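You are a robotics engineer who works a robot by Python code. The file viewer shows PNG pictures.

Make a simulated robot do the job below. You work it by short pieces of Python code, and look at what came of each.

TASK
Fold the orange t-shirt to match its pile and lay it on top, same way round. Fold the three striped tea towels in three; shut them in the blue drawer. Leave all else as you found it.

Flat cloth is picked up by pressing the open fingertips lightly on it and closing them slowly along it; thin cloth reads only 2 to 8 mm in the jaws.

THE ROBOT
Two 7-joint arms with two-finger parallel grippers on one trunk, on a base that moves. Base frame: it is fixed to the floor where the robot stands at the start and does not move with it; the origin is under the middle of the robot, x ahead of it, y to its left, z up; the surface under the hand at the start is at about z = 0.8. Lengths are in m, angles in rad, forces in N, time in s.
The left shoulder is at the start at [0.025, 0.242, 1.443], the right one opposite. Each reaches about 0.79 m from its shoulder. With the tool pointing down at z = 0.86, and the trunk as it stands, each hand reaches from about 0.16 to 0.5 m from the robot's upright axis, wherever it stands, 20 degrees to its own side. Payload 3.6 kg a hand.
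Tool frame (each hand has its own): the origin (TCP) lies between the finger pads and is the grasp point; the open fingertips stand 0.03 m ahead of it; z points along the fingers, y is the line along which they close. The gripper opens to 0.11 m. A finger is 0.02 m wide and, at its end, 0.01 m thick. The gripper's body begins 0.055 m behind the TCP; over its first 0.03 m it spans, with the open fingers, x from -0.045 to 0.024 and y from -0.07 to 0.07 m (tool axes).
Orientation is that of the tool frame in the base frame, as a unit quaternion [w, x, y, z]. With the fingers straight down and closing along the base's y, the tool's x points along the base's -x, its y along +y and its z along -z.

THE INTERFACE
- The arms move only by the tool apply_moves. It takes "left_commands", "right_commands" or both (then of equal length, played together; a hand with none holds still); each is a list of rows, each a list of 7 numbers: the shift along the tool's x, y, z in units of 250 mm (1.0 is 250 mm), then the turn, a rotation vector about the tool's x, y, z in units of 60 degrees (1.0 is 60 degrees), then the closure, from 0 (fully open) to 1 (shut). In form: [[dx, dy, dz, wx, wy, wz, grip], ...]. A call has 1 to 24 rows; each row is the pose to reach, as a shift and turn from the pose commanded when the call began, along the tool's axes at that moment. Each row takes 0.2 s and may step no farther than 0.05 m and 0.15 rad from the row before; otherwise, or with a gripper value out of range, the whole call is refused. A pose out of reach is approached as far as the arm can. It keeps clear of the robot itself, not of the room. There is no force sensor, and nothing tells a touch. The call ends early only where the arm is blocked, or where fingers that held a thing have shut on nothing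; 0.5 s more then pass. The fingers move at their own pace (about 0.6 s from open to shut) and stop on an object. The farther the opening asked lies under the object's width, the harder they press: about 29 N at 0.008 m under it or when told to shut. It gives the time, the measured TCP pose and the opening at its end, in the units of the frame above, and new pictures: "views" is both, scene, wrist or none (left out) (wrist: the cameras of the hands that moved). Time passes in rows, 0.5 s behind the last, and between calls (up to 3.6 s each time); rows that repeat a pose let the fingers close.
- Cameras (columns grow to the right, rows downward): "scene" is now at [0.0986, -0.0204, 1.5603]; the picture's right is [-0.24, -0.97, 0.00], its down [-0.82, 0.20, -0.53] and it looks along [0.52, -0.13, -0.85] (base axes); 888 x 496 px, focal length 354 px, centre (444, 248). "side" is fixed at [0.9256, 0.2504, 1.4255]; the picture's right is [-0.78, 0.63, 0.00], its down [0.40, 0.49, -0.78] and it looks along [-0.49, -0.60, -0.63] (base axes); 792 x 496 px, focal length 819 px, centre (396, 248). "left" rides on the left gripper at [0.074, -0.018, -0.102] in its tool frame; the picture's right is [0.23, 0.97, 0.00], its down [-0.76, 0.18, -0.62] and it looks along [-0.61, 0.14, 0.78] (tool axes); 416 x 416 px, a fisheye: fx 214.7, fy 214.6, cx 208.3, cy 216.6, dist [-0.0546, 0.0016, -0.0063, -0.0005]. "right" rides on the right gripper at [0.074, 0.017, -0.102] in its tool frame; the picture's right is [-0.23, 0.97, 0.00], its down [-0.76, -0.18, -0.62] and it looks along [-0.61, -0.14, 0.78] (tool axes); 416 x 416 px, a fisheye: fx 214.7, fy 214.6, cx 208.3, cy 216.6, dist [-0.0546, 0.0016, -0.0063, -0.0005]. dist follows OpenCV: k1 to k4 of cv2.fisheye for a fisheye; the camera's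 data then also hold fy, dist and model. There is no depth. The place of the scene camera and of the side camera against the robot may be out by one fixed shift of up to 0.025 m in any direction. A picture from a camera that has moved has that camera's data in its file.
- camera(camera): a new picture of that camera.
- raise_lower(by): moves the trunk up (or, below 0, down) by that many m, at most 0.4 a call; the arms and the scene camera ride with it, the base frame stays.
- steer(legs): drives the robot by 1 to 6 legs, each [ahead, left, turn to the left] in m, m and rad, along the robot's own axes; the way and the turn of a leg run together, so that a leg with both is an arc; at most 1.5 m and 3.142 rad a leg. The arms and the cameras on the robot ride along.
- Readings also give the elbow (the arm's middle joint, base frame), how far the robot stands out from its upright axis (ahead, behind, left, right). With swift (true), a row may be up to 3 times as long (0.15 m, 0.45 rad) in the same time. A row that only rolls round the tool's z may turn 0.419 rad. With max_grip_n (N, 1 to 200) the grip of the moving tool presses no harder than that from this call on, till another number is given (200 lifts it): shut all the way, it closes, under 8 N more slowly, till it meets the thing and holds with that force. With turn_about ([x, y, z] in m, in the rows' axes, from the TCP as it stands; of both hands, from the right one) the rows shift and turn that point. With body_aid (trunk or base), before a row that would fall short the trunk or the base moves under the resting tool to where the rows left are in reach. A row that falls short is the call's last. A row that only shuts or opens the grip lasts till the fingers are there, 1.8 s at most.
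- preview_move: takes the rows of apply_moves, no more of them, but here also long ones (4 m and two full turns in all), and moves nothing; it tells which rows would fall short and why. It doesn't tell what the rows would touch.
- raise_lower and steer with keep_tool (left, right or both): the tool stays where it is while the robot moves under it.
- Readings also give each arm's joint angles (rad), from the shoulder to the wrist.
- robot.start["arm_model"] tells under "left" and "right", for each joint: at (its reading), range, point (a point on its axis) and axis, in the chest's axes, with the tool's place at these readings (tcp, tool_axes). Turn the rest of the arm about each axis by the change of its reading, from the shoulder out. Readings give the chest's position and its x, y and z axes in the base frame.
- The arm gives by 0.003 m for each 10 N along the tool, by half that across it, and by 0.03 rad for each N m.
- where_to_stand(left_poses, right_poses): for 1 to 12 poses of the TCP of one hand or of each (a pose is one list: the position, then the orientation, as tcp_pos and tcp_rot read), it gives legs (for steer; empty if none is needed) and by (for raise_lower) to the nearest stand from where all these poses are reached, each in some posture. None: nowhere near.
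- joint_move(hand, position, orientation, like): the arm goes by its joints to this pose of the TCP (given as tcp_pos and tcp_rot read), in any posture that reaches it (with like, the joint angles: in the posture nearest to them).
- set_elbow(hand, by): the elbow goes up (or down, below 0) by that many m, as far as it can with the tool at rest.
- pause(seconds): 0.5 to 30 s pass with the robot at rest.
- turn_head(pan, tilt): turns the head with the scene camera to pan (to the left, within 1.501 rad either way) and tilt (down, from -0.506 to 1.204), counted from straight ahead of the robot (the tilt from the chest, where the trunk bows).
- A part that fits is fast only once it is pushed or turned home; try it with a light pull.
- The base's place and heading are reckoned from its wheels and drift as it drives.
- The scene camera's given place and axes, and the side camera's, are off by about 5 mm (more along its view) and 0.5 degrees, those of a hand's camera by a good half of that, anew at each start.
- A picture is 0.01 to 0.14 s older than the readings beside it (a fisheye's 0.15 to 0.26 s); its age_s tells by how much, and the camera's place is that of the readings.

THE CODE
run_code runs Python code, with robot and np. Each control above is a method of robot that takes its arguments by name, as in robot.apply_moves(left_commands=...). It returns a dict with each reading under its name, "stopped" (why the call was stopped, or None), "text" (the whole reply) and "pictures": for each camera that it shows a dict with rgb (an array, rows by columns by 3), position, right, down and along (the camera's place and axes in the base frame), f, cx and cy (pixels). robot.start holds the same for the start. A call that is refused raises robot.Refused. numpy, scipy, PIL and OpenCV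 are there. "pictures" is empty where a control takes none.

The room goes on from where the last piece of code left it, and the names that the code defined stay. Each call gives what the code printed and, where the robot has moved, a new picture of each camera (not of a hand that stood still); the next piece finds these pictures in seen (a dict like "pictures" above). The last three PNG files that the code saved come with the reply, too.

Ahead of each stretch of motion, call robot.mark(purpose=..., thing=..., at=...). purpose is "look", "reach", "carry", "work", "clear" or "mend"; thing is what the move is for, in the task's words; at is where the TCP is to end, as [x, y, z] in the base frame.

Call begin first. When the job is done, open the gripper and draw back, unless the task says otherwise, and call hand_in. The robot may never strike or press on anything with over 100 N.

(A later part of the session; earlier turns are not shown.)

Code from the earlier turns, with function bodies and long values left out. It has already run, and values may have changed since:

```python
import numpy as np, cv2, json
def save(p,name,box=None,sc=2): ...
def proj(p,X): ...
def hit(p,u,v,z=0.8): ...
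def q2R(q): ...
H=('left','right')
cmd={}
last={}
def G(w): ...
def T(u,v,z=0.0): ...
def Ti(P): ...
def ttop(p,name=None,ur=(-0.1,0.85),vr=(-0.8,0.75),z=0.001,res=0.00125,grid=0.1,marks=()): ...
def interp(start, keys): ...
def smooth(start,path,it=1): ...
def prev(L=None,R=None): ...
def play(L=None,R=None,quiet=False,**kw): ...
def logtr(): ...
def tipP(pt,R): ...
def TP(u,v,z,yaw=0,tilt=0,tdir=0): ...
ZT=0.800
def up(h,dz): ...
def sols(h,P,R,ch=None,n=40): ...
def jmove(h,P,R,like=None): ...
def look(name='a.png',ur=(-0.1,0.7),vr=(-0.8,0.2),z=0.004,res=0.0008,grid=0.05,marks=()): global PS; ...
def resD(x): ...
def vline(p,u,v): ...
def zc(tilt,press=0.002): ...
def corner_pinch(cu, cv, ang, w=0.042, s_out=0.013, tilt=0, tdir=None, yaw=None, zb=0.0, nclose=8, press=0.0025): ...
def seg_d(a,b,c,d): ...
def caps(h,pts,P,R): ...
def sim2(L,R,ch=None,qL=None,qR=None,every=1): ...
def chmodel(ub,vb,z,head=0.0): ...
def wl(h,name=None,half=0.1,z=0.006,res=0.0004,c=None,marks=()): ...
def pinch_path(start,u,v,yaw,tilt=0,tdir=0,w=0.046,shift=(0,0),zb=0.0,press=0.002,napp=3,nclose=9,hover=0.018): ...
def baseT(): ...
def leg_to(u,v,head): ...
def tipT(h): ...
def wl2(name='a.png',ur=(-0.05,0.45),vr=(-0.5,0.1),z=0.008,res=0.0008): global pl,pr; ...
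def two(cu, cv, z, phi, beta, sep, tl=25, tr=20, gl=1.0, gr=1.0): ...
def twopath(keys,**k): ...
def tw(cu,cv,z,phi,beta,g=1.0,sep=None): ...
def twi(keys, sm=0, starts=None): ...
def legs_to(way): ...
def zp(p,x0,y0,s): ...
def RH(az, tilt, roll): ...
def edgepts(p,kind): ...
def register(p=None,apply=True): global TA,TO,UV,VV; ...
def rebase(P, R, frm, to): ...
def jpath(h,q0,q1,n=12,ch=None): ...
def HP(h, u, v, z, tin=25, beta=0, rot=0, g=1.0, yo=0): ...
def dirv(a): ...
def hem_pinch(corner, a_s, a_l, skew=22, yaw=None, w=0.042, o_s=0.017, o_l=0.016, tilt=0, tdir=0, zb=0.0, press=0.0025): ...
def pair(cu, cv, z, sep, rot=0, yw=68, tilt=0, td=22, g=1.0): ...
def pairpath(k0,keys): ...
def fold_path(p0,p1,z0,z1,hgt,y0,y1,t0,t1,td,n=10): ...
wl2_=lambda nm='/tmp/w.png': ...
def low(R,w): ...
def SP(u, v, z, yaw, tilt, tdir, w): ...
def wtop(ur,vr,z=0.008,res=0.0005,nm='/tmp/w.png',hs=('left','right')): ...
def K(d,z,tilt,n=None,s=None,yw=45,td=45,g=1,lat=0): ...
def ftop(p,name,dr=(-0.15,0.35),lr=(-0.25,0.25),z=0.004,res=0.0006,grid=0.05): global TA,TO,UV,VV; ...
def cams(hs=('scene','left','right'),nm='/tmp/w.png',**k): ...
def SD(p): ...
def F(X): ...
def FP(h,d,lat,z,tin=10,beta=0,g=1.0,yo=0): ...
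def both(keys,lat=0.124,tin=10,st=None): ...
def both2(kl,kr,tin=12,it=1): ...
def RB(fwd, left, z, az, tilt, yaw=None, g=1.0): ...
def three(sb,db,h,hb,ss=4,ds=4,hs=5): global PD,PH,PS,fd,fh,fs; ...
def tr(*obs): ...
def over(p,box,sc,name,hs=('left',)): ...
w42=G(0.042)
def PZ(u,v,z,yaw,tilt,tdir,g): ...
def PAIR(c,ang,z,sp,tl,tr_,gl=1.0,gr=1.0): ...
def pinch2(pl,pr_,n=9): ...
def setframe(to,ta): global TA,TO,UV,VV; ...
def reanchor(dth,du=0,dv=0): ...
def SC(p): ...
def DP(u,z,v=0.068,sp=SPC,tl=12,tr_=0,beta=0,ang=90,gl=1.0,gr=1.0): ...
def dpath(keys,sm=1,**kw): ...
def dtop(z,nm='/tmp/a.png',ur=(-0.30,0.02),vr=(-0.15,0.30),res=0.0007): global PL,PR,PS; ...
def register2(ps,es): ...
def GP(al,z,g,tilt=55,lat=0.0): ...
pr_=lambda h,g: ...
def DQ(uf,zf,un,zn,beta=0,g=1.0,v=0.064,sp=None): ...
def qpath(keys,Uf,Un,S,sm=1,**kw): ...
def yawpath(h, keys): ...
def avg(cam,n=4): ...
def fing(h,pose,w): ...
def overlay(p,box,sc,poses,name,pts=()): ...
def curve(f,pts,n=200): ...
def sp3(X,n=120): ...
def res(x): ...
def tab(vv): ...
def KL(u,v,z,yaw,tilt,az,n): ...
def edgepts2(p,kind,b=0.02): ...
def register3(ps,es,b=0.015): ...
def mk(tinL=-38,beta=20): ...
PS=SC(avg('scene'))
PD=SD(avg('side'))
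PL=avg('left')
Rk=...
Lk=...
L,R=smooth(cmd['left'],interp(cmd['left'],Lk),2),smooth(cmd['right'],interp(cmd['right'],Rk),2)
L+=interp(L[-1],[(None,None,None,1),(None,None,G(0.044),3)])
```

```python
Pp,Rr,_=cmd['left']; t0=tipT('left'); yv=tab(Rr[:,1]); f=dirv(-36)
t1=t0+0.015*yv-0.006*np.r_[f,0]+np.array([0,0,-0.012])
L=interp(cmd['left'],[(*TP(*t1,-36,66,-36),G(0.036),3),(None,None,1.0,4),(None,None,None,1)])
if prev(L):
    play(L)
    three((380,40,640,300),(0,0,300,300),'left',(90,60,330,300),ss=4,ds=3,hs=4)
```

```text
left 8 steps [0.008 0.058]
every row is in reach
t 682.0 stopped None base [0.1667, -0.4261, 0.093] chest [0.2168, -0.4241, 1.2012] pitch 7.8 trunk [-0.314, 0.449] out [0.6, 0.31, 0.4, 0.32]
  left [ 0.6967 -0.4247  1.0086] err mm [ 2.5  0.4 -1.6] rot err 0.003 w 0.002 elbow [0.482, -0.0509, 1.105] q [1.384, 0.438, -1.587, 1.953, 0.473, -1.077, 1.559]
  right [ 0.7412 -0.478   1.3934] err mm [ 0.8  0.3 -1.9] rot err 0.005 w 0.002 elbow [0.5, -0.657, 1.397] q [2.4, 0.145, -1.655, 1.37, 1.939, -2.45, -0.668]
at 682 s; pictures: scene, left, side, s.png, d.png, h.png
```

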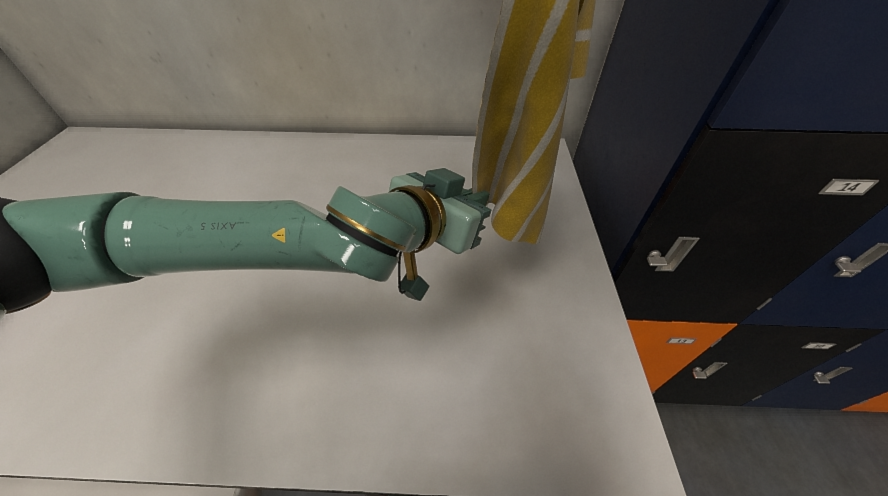

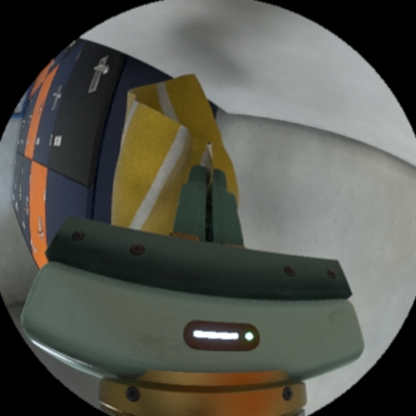

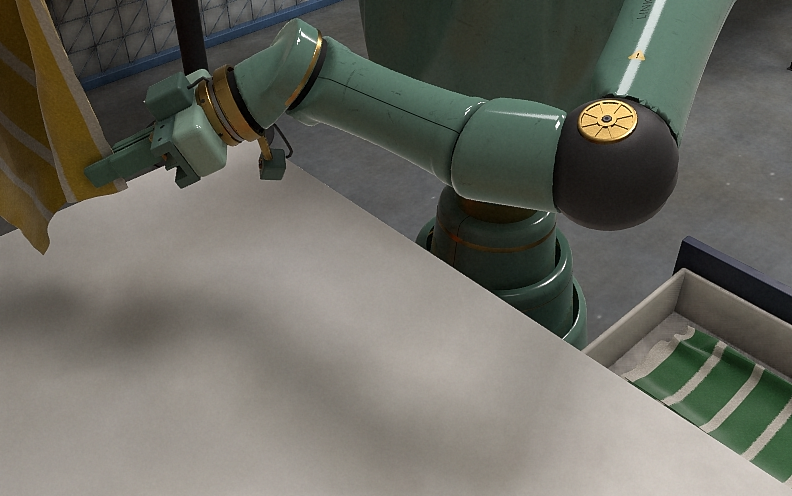

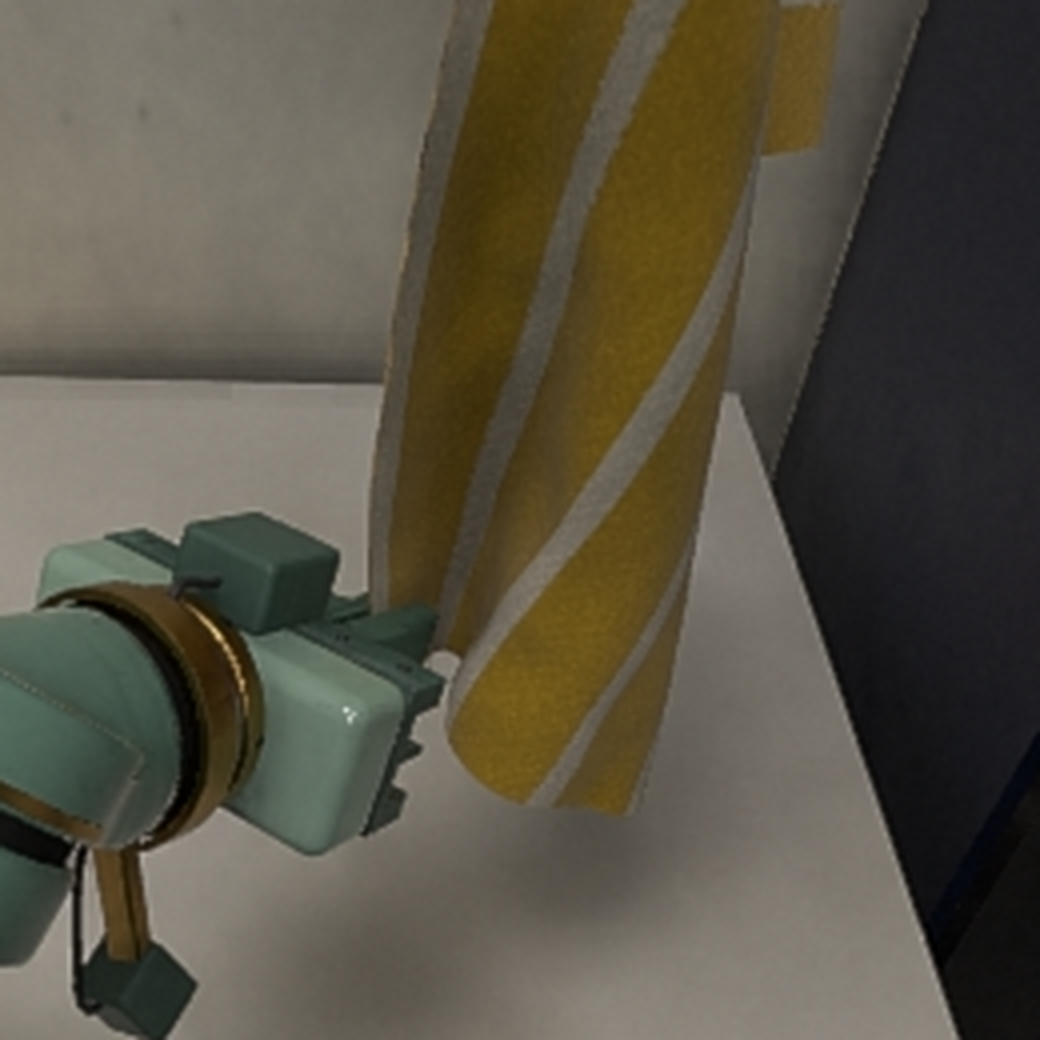

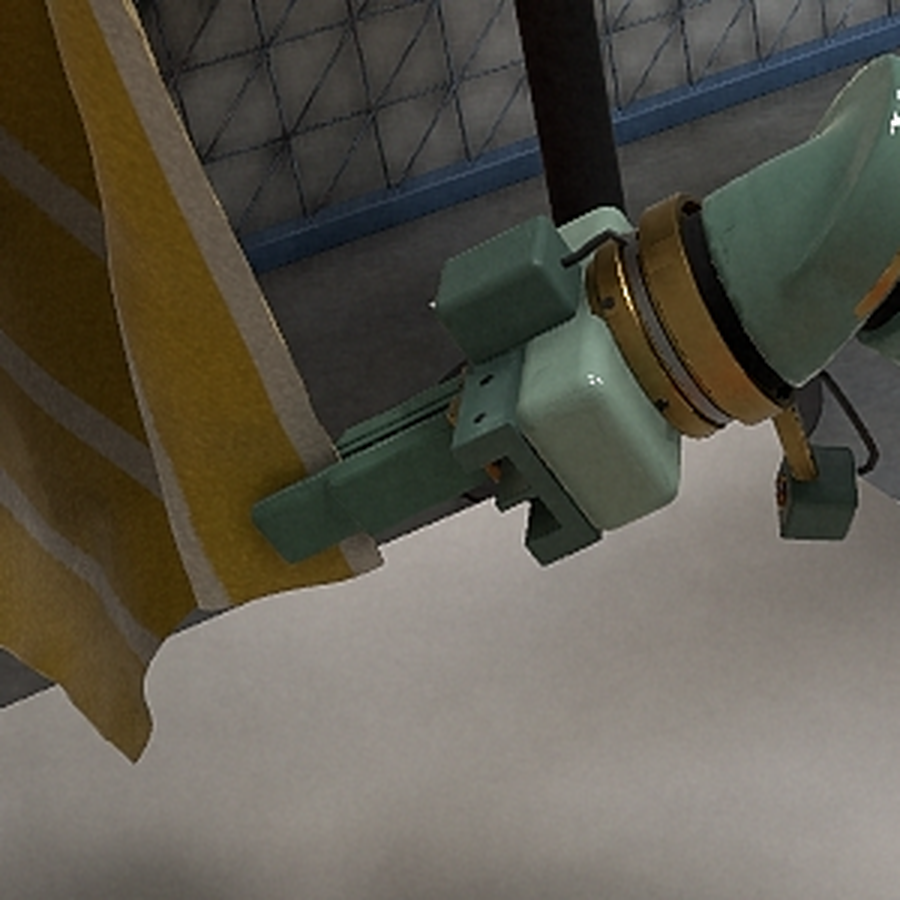

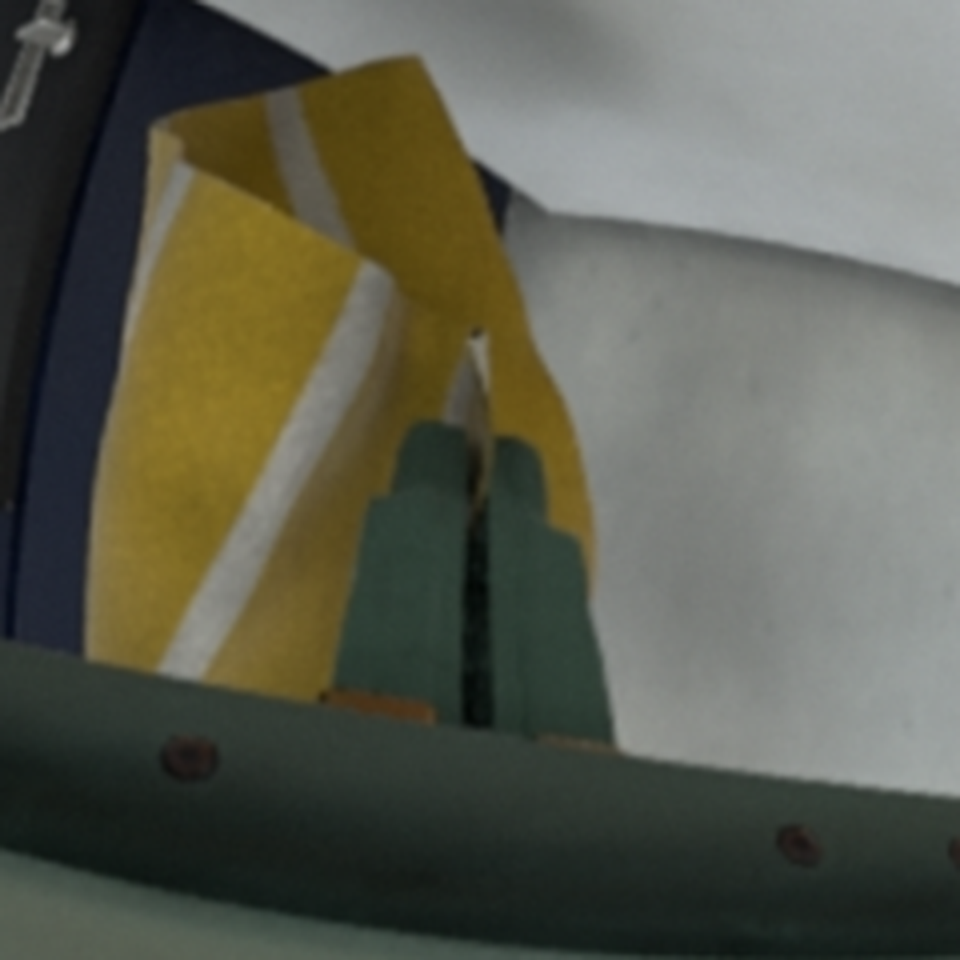

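```python
Rk=[(*TP(0.365,-0.508,0.555,138,62,-32),1.0,5),(*TP(0.375,-0.515,0.49,120,44,-24),1.0,5),(*TP(0.383,-0.52,0.41,102,22,0),1.0,5),(*HP('right',0.385,-0.52,0.338,8,14),5)]
Lk=[(*TP(0.335,-0.345,0.225,-50,54,-42),1.0,5),(*TP(0.355,-0.24,0.27,-66,40,-48),1.0,5),(*TP(0.375,-0.165,0.315,-80,27,-50),1.0,5),(*HP('left',0.385,-0.128,0.334,14,14),5)]
L,R=smooth(cmd['left'],interp(cmd['left'],Lk),2),smooth(cmd['right'],interp(cmd['right'],Rk),2)
print([round(float(np.linalg.norm(a[0]+0.03*a[1][:,2]-b[0]-0.03*b[1][:,2])),3) for a,b in zip(L,R)])
robot.mark(purpose='work',thing='yellow striped tea towel',at=list(T(0.385,-0.324,0.365)))
if prev(L,R):
    play(L,R)
    PS=SC(avg('scene',2)); save(PS,'/tmp/s.png',(170,0,640,330),3)
```

```text
[0.386, 0.379, 0.374, 0.37, 0.366, 0.36, 0.354, 0.351, 0.35, 0.35, 0.35, 0.351, 0.354, 0.359, 0.365, 0.37, 0.374, 0.379, 0.385, 0.392]
left 20 steps [0.023 0.071]
right 20 steps [0.015 0.115]
every row is in reach
t 687.2 stopped None base [0.1667, -0.4261, 0.093] chest [0.217, -0.424, 1.2007] pitch 7.8 trunk [-0.314, 0.449] out [0.66, 0.31, 0.49, 0.42]
  left [ 0.7607 -0.1076  1.1604] err mm [ 1.9  0.4 -1.8] rot err 0.004 w 0.002 elbow [0.437, 0.0138, 1.3] q [2.143, 0.679, -1.878, 1.178, 2.499, -1.618, -0.691]
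  right [ 0.7839 -0.5105  1.1662] err mm [ 0.2  0.1 -0.6] rot err 0.006 w 0.002 elbow [0.5489, -0.746, 1.2779] q [1.976, 0.449, -1.518, 1.26, 2.253, -1.866, -0.141]
at 687 s; pictures: scene, right, left, side, s.png
```

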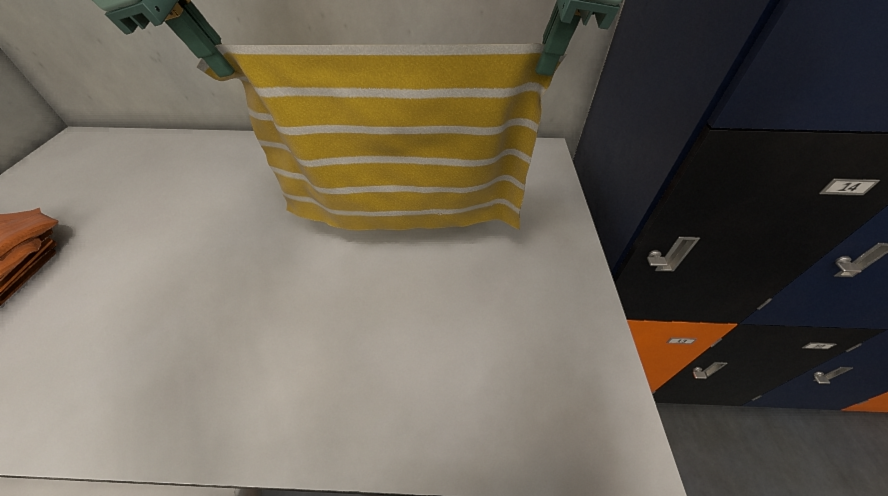

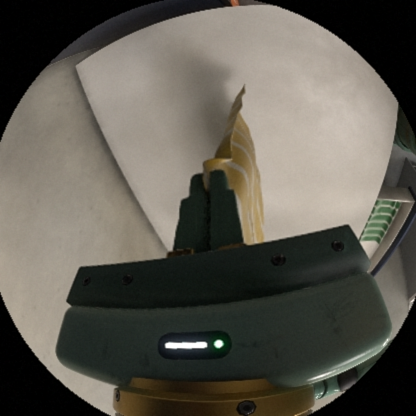

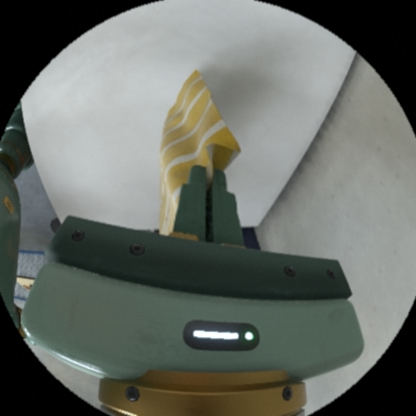

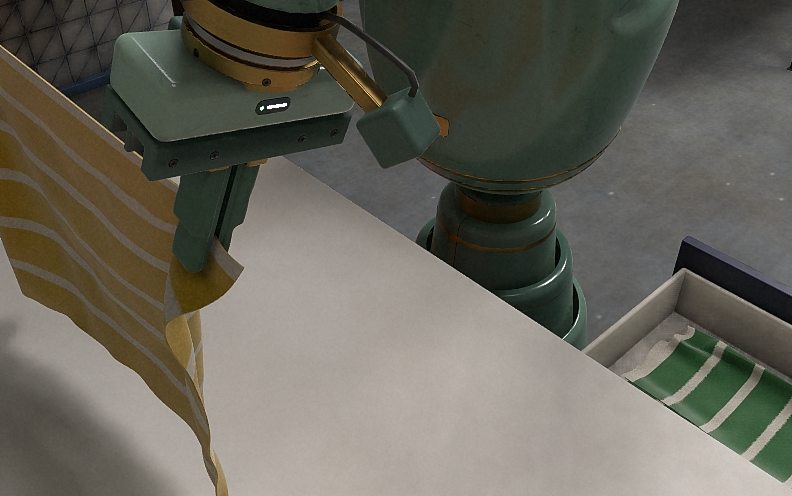

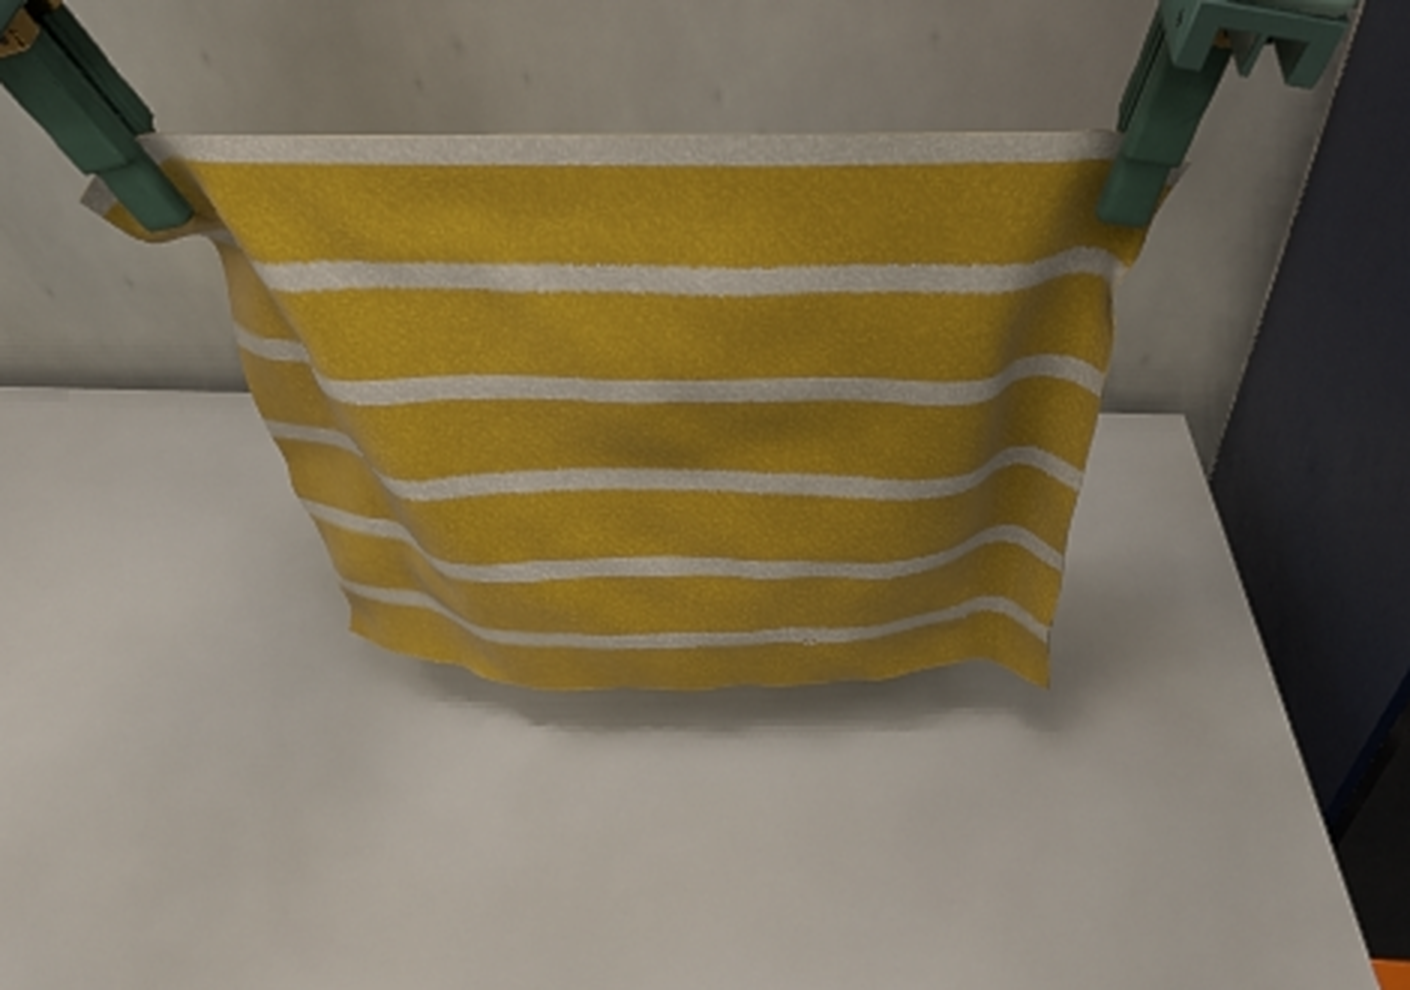

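```python
ks=[(0.392,0.302,2),(0.36,0.27,3),(0.31,0.237,3),(0.26,0.185,3),(0.165,0.085,5),(0.082,0.013,5)]
Lk=[(*HP('left',u,-0.128+(0.005 if i==0 else 0.009),z-0.003*(z>0.05),(4 if i==0 else -6),14),n) for i,(u,z,n) in enumerate(ks)]
Rk=[(*HP('right',u,-0.52-(0.002 if i==0 else 0.004),z,(3 if i==0 else -2),14),n) for i,(u,z,n) in enumerate(ks)]
L,R=smooth(cmd['left'],interp(cmd['left'],Lk),1),smooth(cmd['right'],interp(cmd['right'],Rk),1)
robot.mark(purpose='work',thing='yellow striped tea towel',at=list(T(0.075,-0.322,0.042)))
sim2(L,R,every=5)
if prev(L,R):
    play(L,R)
    PS=SC(avg('scene',2)); ttop(PS,'/tmp/a.png',(-0.02,0.45),(-0.65,0.0),res=0.0006,grid=0.05)
```

```text
0 L [ 2.1  0.7 -1.9  1.2  2.4 -1.6 -0.6] e0.000 [0.07 0.02 0.49] R [ 1.9  0.4 -1.5  1.3  2.2 -1.9 -0.1] e0.000 [ 0.13 -0.74  0.47] gap 0.331
5 L [ 2.   0.7 -1.8  1.6  2.1 -1.7 -0.2] e0.000 [0.06 0.04 0.47] R [ 1.9  0.5 -1.6  1.5  2.1 -1.9  0.1] e0.000 [ 0.13 -0.76  0.45] gap 0.274
10 L [ 1.9  0.9 -1.8  2.   1.9 -1.7 -0. ] e0.000 [0.03 0.08 0.43] R [ 1.8  0.6 -1.7  2.   1.9 -1.8  0.4] e0.000 [ 0.12 -0.79  0.42] gap 0.274
15 L [ 1.6  1.1 -1.8  2.3  1.5 -1.6  0.2] e0.000 [-0.01  0.11  0.37] R [ 1.6  0.6 -1.8  2.2  1.6 -1.8  0.7] e0.000 [ 0.11 -0.8   0.36] gap 0.274
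20 L [ 1.2  1.2 -1.8  2.4  1.1 -1.6  0.4] e0.000 [-0.05  0.12  0.32] R [ 1.3  0.6 -1.9  2.4  1.3 -1.9  0.9] e0.000 [ 0.09 -0.79  0.28] gap 0.274
left 21 steps [0.028 0.087]
right 21 steps [0.028 0.044]
every row is in reach
t 692.5 stopped None base [0.1667, -0.4261, 0.093] chest [0.2168, -0.4241, 1.201] pitch 7.8 trunk [-0.314, 0.449] out [0.41, 0.31, 0.58, 0.46]
  left [ 0.4594 -0.1276  0.8391] err mm [ 3.1  0.5 -2.8] rot err 0.001 w 0.002 elbow [0.347, 0.098, 1.1541] q [1.538, 1.098, -2.182, 2.416, 1.07, -1.484, 0.426]
  right [ 0.4809 -0.5287  0.8414] err mm [-0.2 -0.5 -0.7] rot err 0.004 w 0.002 elbow [0.5339, -0.7829, 1.1121] q [1.438, 0.562, -2.051, 2.361, 1.283, -1.758, 0.974]
at 693 s; pictures: scene, right, left, side, a.png
```

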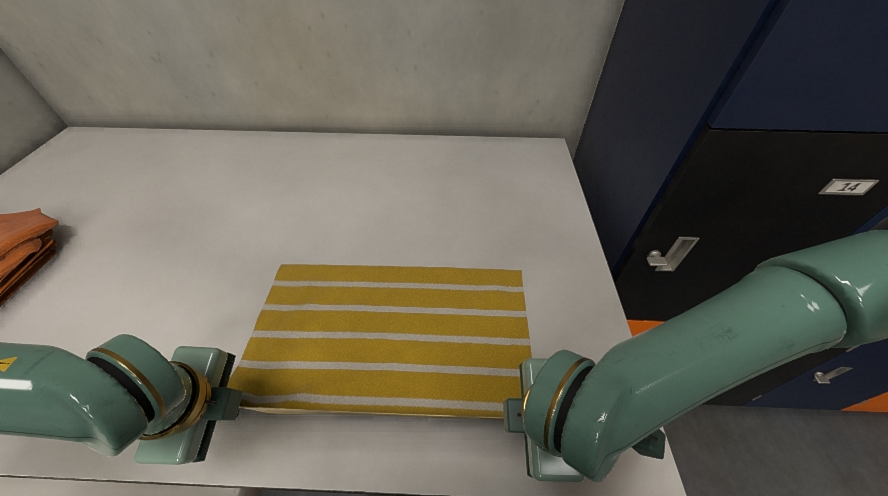

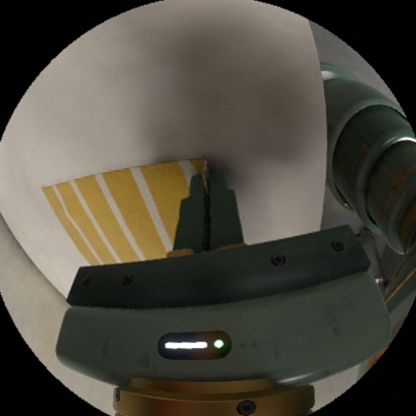

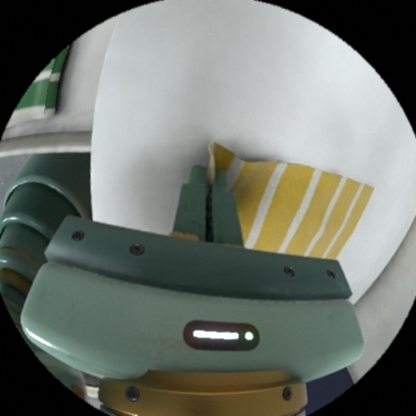

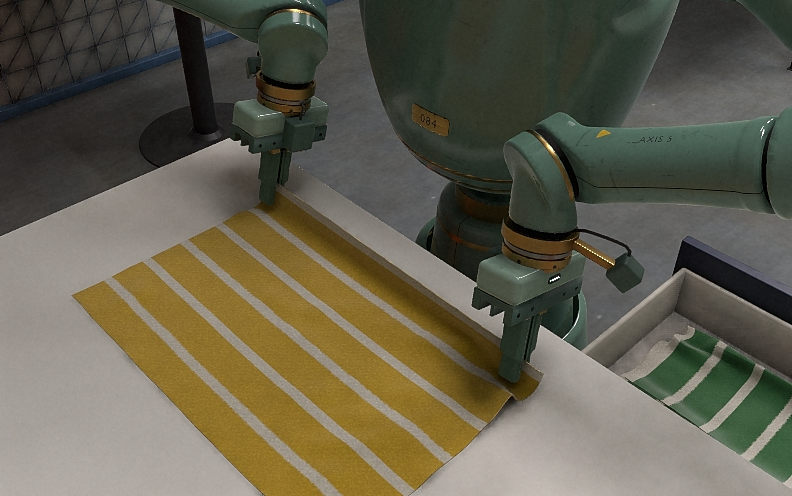

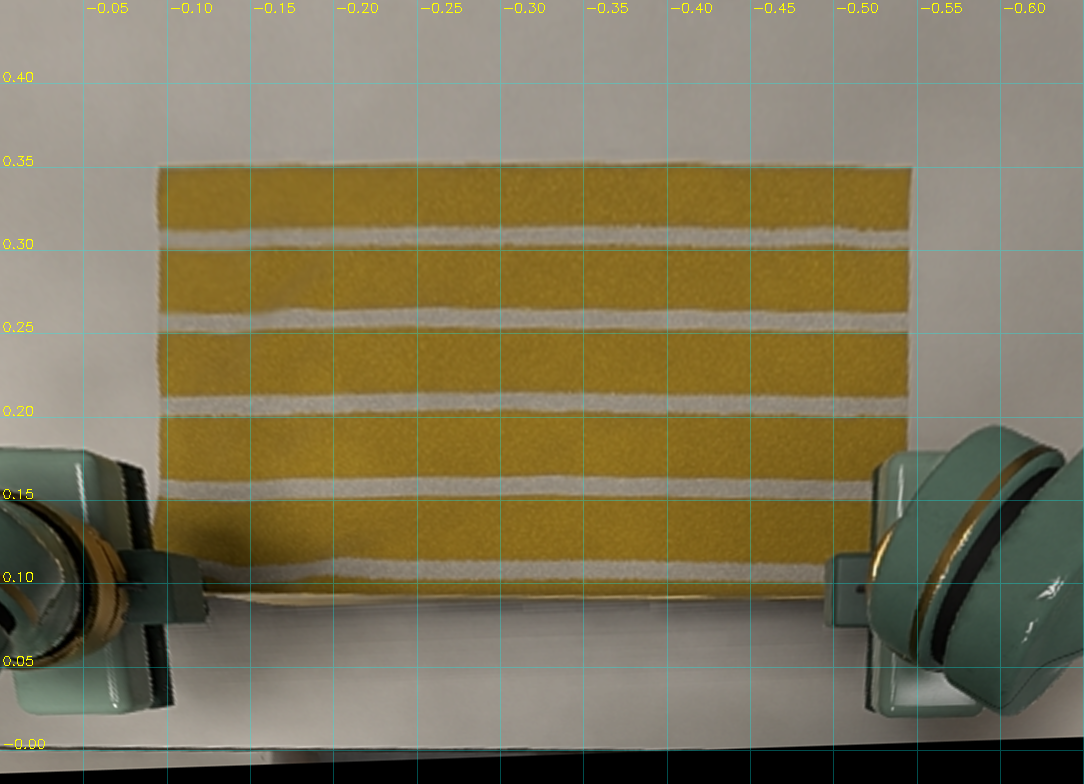

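```python
g22=G(0.022)
robot.mark(purpose='clear',thing='yellow striped tea towel',at=list(T(0.035,-0.32,0.07)))
L=interp(cmd['left'],[(*HP('left',0.079,-0.119,0.014,-6,12,g=g22),2),(*HP('left',0.058,-0.112,0.014,-6,7,g=g22),2),(*HP('left',0.032,-0.092,0.018,-6,0,g=g22),3),(*HP('left',0.035,-0.088,0.06,-4,0,g=g22),2)])
R=interp(cmd['right'],[(*HP('right',0.079,-0.524,0.013,-2,12,g=g22),2),(*HP('right',0.058,-0.53,0.013,-2,7,g=g22),2),(*HP('right',0.032,-0.55,0.017,-2,0,g=g22),3),(*HP('right',0.035,-0.552,0.06,-1,0,g=g22),2)])
L2=smooth(L[-1],interp(L[-1],[(*PZ(0.17,-0.17,0.085,-125,6,0,w42),5),(*PZ(0.30,-0.33,0.07,-162,12,0,w42),5),(*PZ(0.327,-0.398,0.035,-180,12,0,w42),4)]),2)
R2=smooth(R[-1],interp(R[-1],[(*PZ(0.05,-0.52,0.075,122,0,0,w42),5),(*PZ(0.068,-0.45,0.06,157,0,0,w42),5),(*PZ(0.073,-0.398,0.035,180,0,0,w42),4)]),2)
sim2(L+L2,R+R2,every=3)
if prev(L+L2,R+R2):
    if play(L,R):
        robot.mark(purpose='reach',thing='yellow striped tea towel',at=list(T(0.2,-0.398,0.03)))
        play(L2,R2); wtop((0,0.38),(-0.60,-0.27),z=0.002)
```

```text
0 L [ 1.5  1.1 -2.1  2.4  1.1 -1.5  0.4] e0.000 [-0.03  0.11  0.35] R [ 1.4  0.6 -2.   2.4  1.3 -1.8  1. ] e0.000 [ 0.11 -0.78  0.31] gap 0.274
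3 L [ 1.4  1.2 -2.   2.4  1.2 -1.6  0.3] e0.000 [-0.05  0.12  0.34] R [ 1.3  0.6 -1.9  2.4  1.4 -1.8  0.9] e0.000 [ 0.1  -0.8   0.29] gap 0.287
6 L [ 1.3  1.3 -1.9  2.4  1.4 -1.6  0.2] e0.000 [-0.07  0.13  0.35] R [ 1.3  0.7 -1.9  2.4  1.5 -1.8  0.8] e0.000 [ 0.08 -0.82  0.29] gap 0.327
9 L [ 1.3  1.3 -1.7  2.5  1.6 -1.7  0. ] e0.000 [-0.07  0.13  0.35] R [ 1.4  0.7 -1.8  2.5  1.7 -1.9  0.7] e0.012 [ 0.08 -0.83  0.31] gap 0.325
12 L [ 1.4  1.  -1.6  2.3  1.7 -1.7 -0.3] e0.000 [-0.    0.1   0.34] R [ 1.4  0.7 -1.7  2.5  1.7 -1.9  0.4] e0.000 [ 0.09 -0.81  0.31] gap 0.274
15 L [ 1.4  0.7 -1.6  2.   1.7 -1.8 -0.6] e0.000 [0.07 0.03 0.33] R [ 1.4  0.6 -1.7  2.4  1.8 -1.9  0.1] e0.000 [ 0.11 -0.78  0.3 ] gap 0.174
18 L [ 1.4  0.4 -1.5  1.6  1.6 -1.7 -1.1] e0.000 [ 0.12 -0.07  0.31] R [ 1.4  0.4 -1.7  2.2  1.8 -1.9 -0.3] e0.000 [ 0.12 -0.73  0.29] gap 0.121
21 L [ 1.4  0.1 -1.5  1.3  1.6 -1.7 -1.4] e0.000 [ 0.12 -0.14  0.29] R [ 1.3  0.3 -1.7  2.1  1.7 -1.9 -0.6] e0.000 [ 0.13 -0.69  0.28] gap 0.089
22 L [ 1.3  0.1 -1.5  1.2  1.5 -1.6 -1.5] e0.000 [ 0.12 -0.16  0.29] R [ 1.3  0.2 -1.7  2.   1.7 -1.9 -0.7] e0.000 [ 0.13 -0.68  0.27] gap 0.075
left 23 steps [0.041 0.131]
right 23 steps [0.022 0.122]
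every row is in reach
t 694.9 stopped None base [0.1667, -0.4261, 0.093] chest [0.2169, -0.4241, 1.201] pitch 7.8 trunk [-0.314, 0.449] out [0.39, 0.31, 0.6, 0.5]
  left [ 0.4174 -0.0983  0.8866] err mm [ 2.8  0.3 -3.3] rot err 0.005 w 0.0218 elbow [0.283, 0.1231, 1.18] q [1.66, 1.335, -2.091, 2.494, 1.527, -1.567, 0.106]
  right [ 0.4433 -0.5597  0.8896] err mm [ 0.1 -0.6 -0.4] rot err 0.003 w 0.0218 elbow [0.5221, -0.825, 1.153] q [1.571, 0.717, -1.993, 2.506, 1.592, -1.651, 0.815]
t 698.2 stopped None base [0.1667, -0.4261, 0.093] chest [0.2164, -0.4242, 1.2019] pitch 7.7 trunk [-0.314, 0.449] out [0.63, 0.31, 0.3, 0.34]
  left [ 0.7224 -0.3886  0.8645] err mm [ 3.5 -0.4 -1.9] rot err 0.004 w 0.0419 elbow [0.5188, -0.1661, 1.129] q [1.497, 0.052, -1.758, 1.152, 1.676, -1.447, -1.56]
  right [ 0.4715 -0.4043  0.8638] err mm [-0.1 -0.7 -1.2] rot err 0.007 w 0.0419 elbow [0.5599, -0.6708, 1.1178] q [1.466, 0.202, -1.857, 2.03, 1.712, -1.663, -0.719]
at 698 s; pictures: scene, right, left, side, w.png
```

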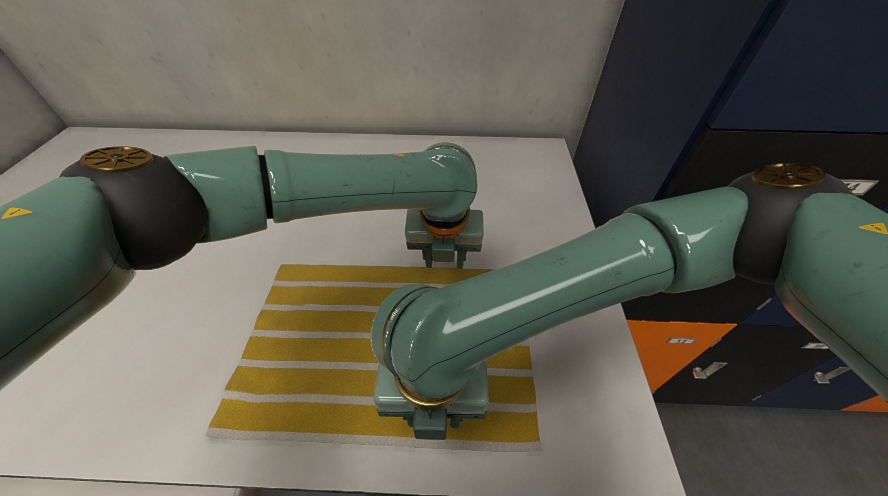

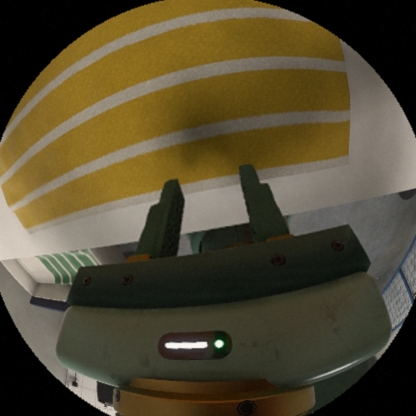

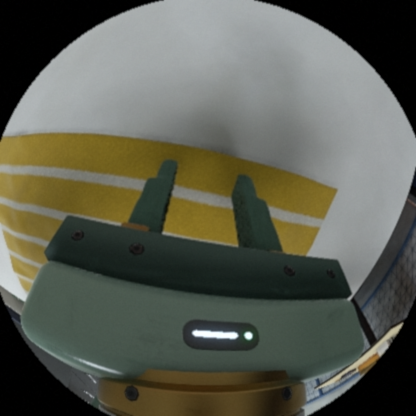

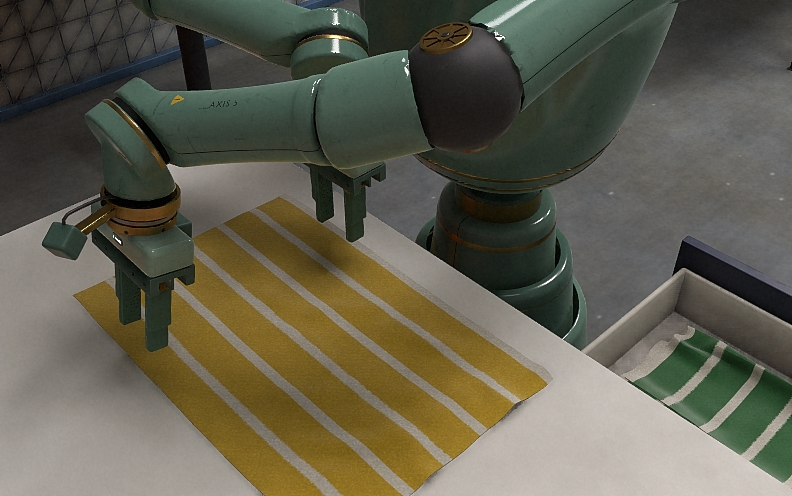

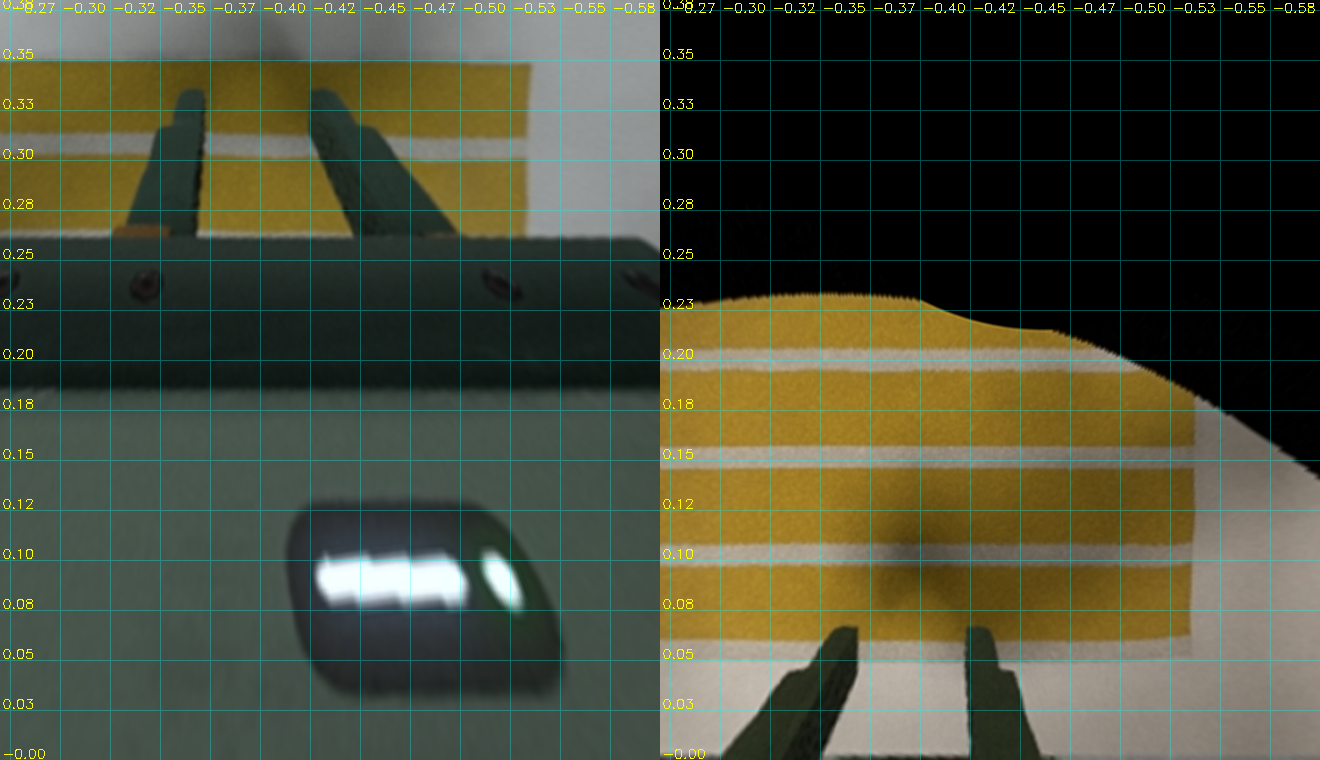

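```python
PS=SC(avg('scene')); PD=SD(avg('side'))
save(PS,'/tmp/s.png',(400,235,560,315),8); save(PD,'/tmp/d.png',(60,170,400,370),4)
fs=zp(PS,400,235,8); fd=zp(PD,60,170,4)
for h in H:
    Pp=np.array(last[h+'_tcp_pos']); Rr=q2R(last[h+'_tcp_rot'])
    for s in(-1,1):
        X=Pp+Rr@np.array([0,s*0.026,0.03]); print(h,Ti(X).round(4),((proj(PS,X)-np.array([400,235])+0.5)*8).round(),((proj(PD,X)-np.array([60,170])+0.5)*4).round())
```

```text
left [ 0.3304 -0.3725  0.0352] [211. 239.] [430. 727.]
left [ 0.3304 -0.4245  0.0351] [447. 245.] [323. 620.]
right [ 0.0727 -0.3729  0.0336] [ 105. 1505.] [1202.  278.]
right [ 0.0728 -0.4249  0.034 ] [ 428. 1515.] [1086.  199.]
at 698 s; pictures: s.png, d.png
```

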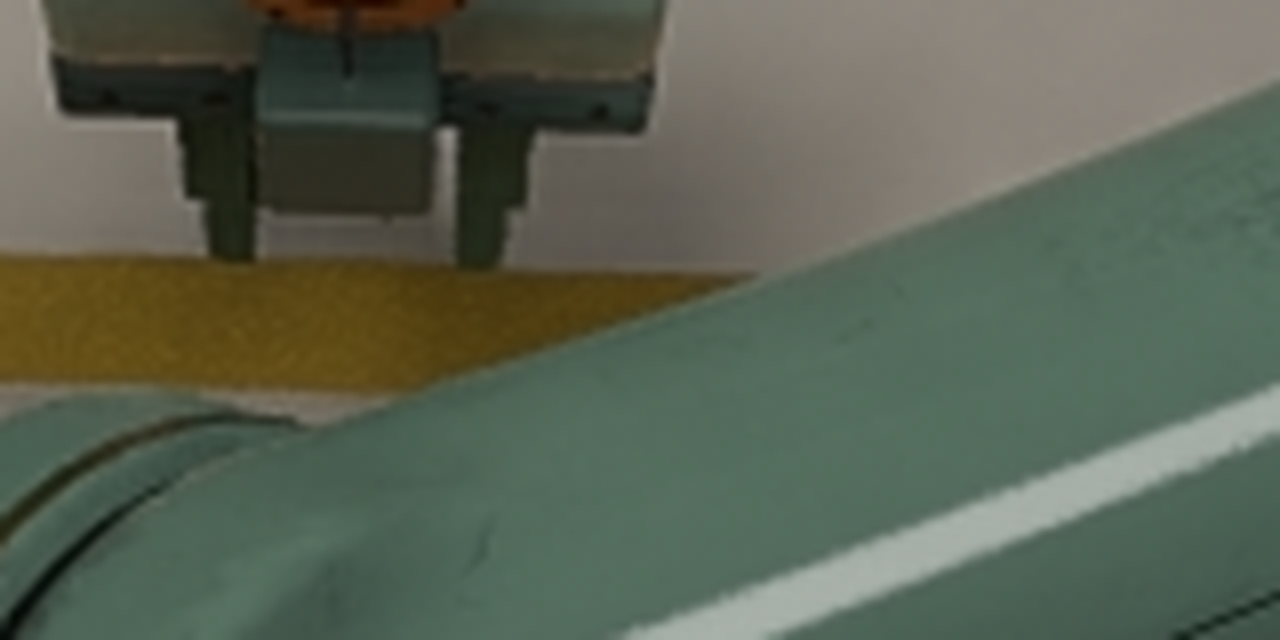

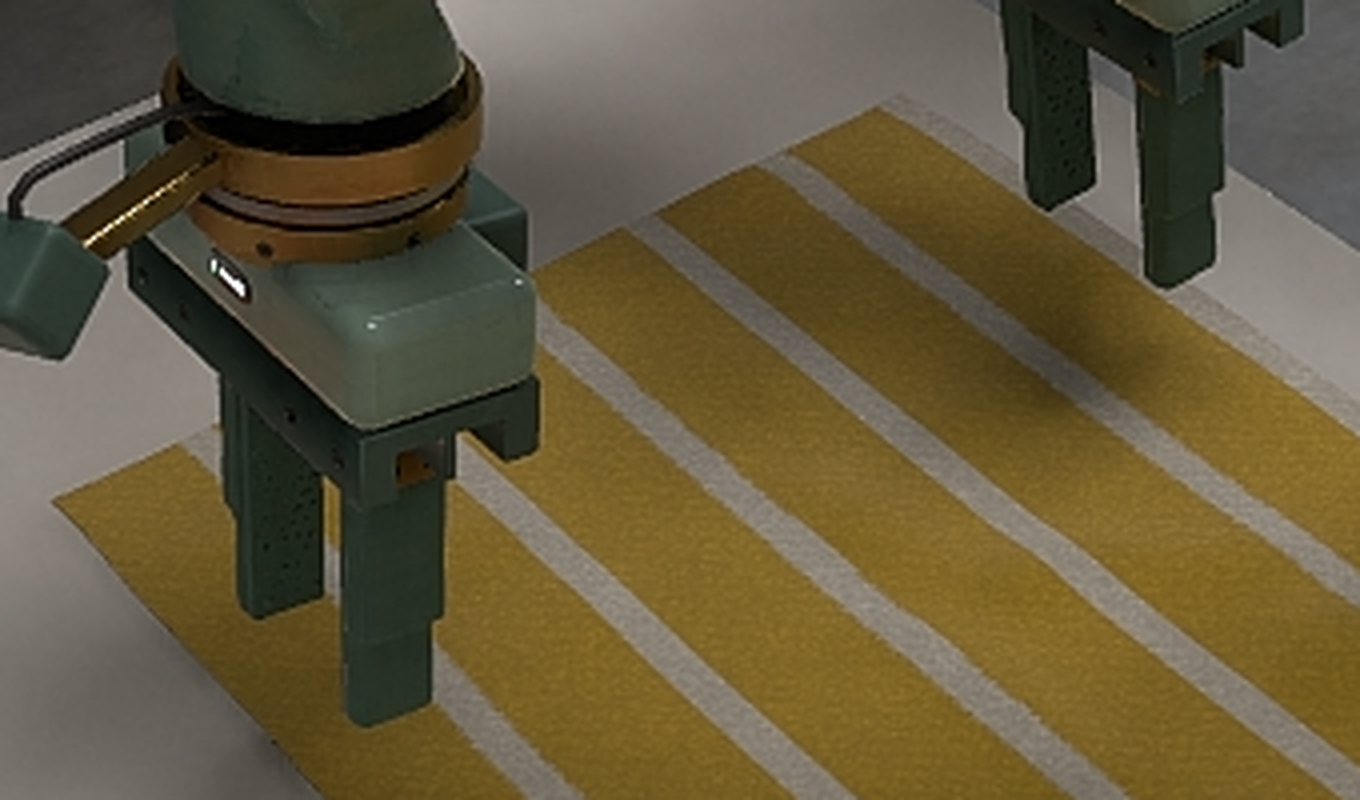

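```python
for nm,px,z in [('Lf1',(388,712),0.036),('Lf2',(281,604),0.036),('Rf1',(1180,275),0.035),('Rf2',(1062,197),0.035),('farR',(52,501),0.002),('nearR',(898,92),0.002)]:
    print(nm,Ti(hit(*fd(*px),z=ZT+z)).round(4))
print('nearL',Ti(hit(PD,552,379,z=ZT+0.002)).round(4))
print('scene L',Ti(hit(*fs(232,260),z=ZT+0.038)).round(4),Ti(hit(*fs(478,266),z=ZT+0.038)).round(4))
```

```text
Lf1 [ 0.3357 -0.3832  0.036 ]
Lf2 [ 0.3354 -0.4361  0.036 ]
Rf1 [ 0.0775 -0.3769  0.035 ]
Rf2 [ 0.0782 -0.4294  0.035 ]
farR [ 0.3486 -0.5543  0.002 ]
nearR [ 0.0543 -0.5451  0.002 ]
nearL [ 0.058  -0.0997  0.002 ]
scene L [ 0.3224 -0.378   0.038 ] [ 0.3223 -0.4314  0.038 ]
at 698 s; pictures: none, as the robot has not moved
```

```python
pl=lambda h:PZ(0.324,-0.392,0.0005+h,-180,12,0,G(0.044))
pr_=lambda h:PZ(0.071,-0.390,-0.002+h,180,0,0,G(0.046))
L,R=pinch2(pl,pr_)
robot.mark(purpose='reach',thing='yellow striped tea towel',at=list(T(0.198,-0.391,0.03)))
if prev(L,R):
    play(L,R)
    PD=SD(avg('side')); save(PD,'/tmp/d.png',(60,170,420,420),4)
```

```text
left 15 steps [0.014 0.   ]
right 15 steps [0.015 0.   ]
every row is in reach
t 707.7 stopped None base [0.1667, -0.4261, 0.093] chest [0.2157, -0.4242, 1.2006] pitch 7.7 trunk [-0.314, 0.449] out [0.62, 0.31, 0.3, 0.33]
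  left [ 0.7188 -0.3819  0.8343] err mm [3.3 0.5 2.4] rot err 0.007 w 0.0066 elbow [0.5152, -0.1637, 1.1139] q [1.454, 0.059, -1.794, 1.134, 1.62, -1.367, -1.587]
  right [ 0.4683 -0.3963  0.8307] err mm [-0.8 -0.6  2.7] rot err 0.005 w 0.0053 elbow [0.5511, -0.6651, 1.089] q [1.375, 0.18, -1.874, 1.955, 1.625, -1.649, -0.75]
at 708 s; pictures: scene, right, left, side, d.png
```

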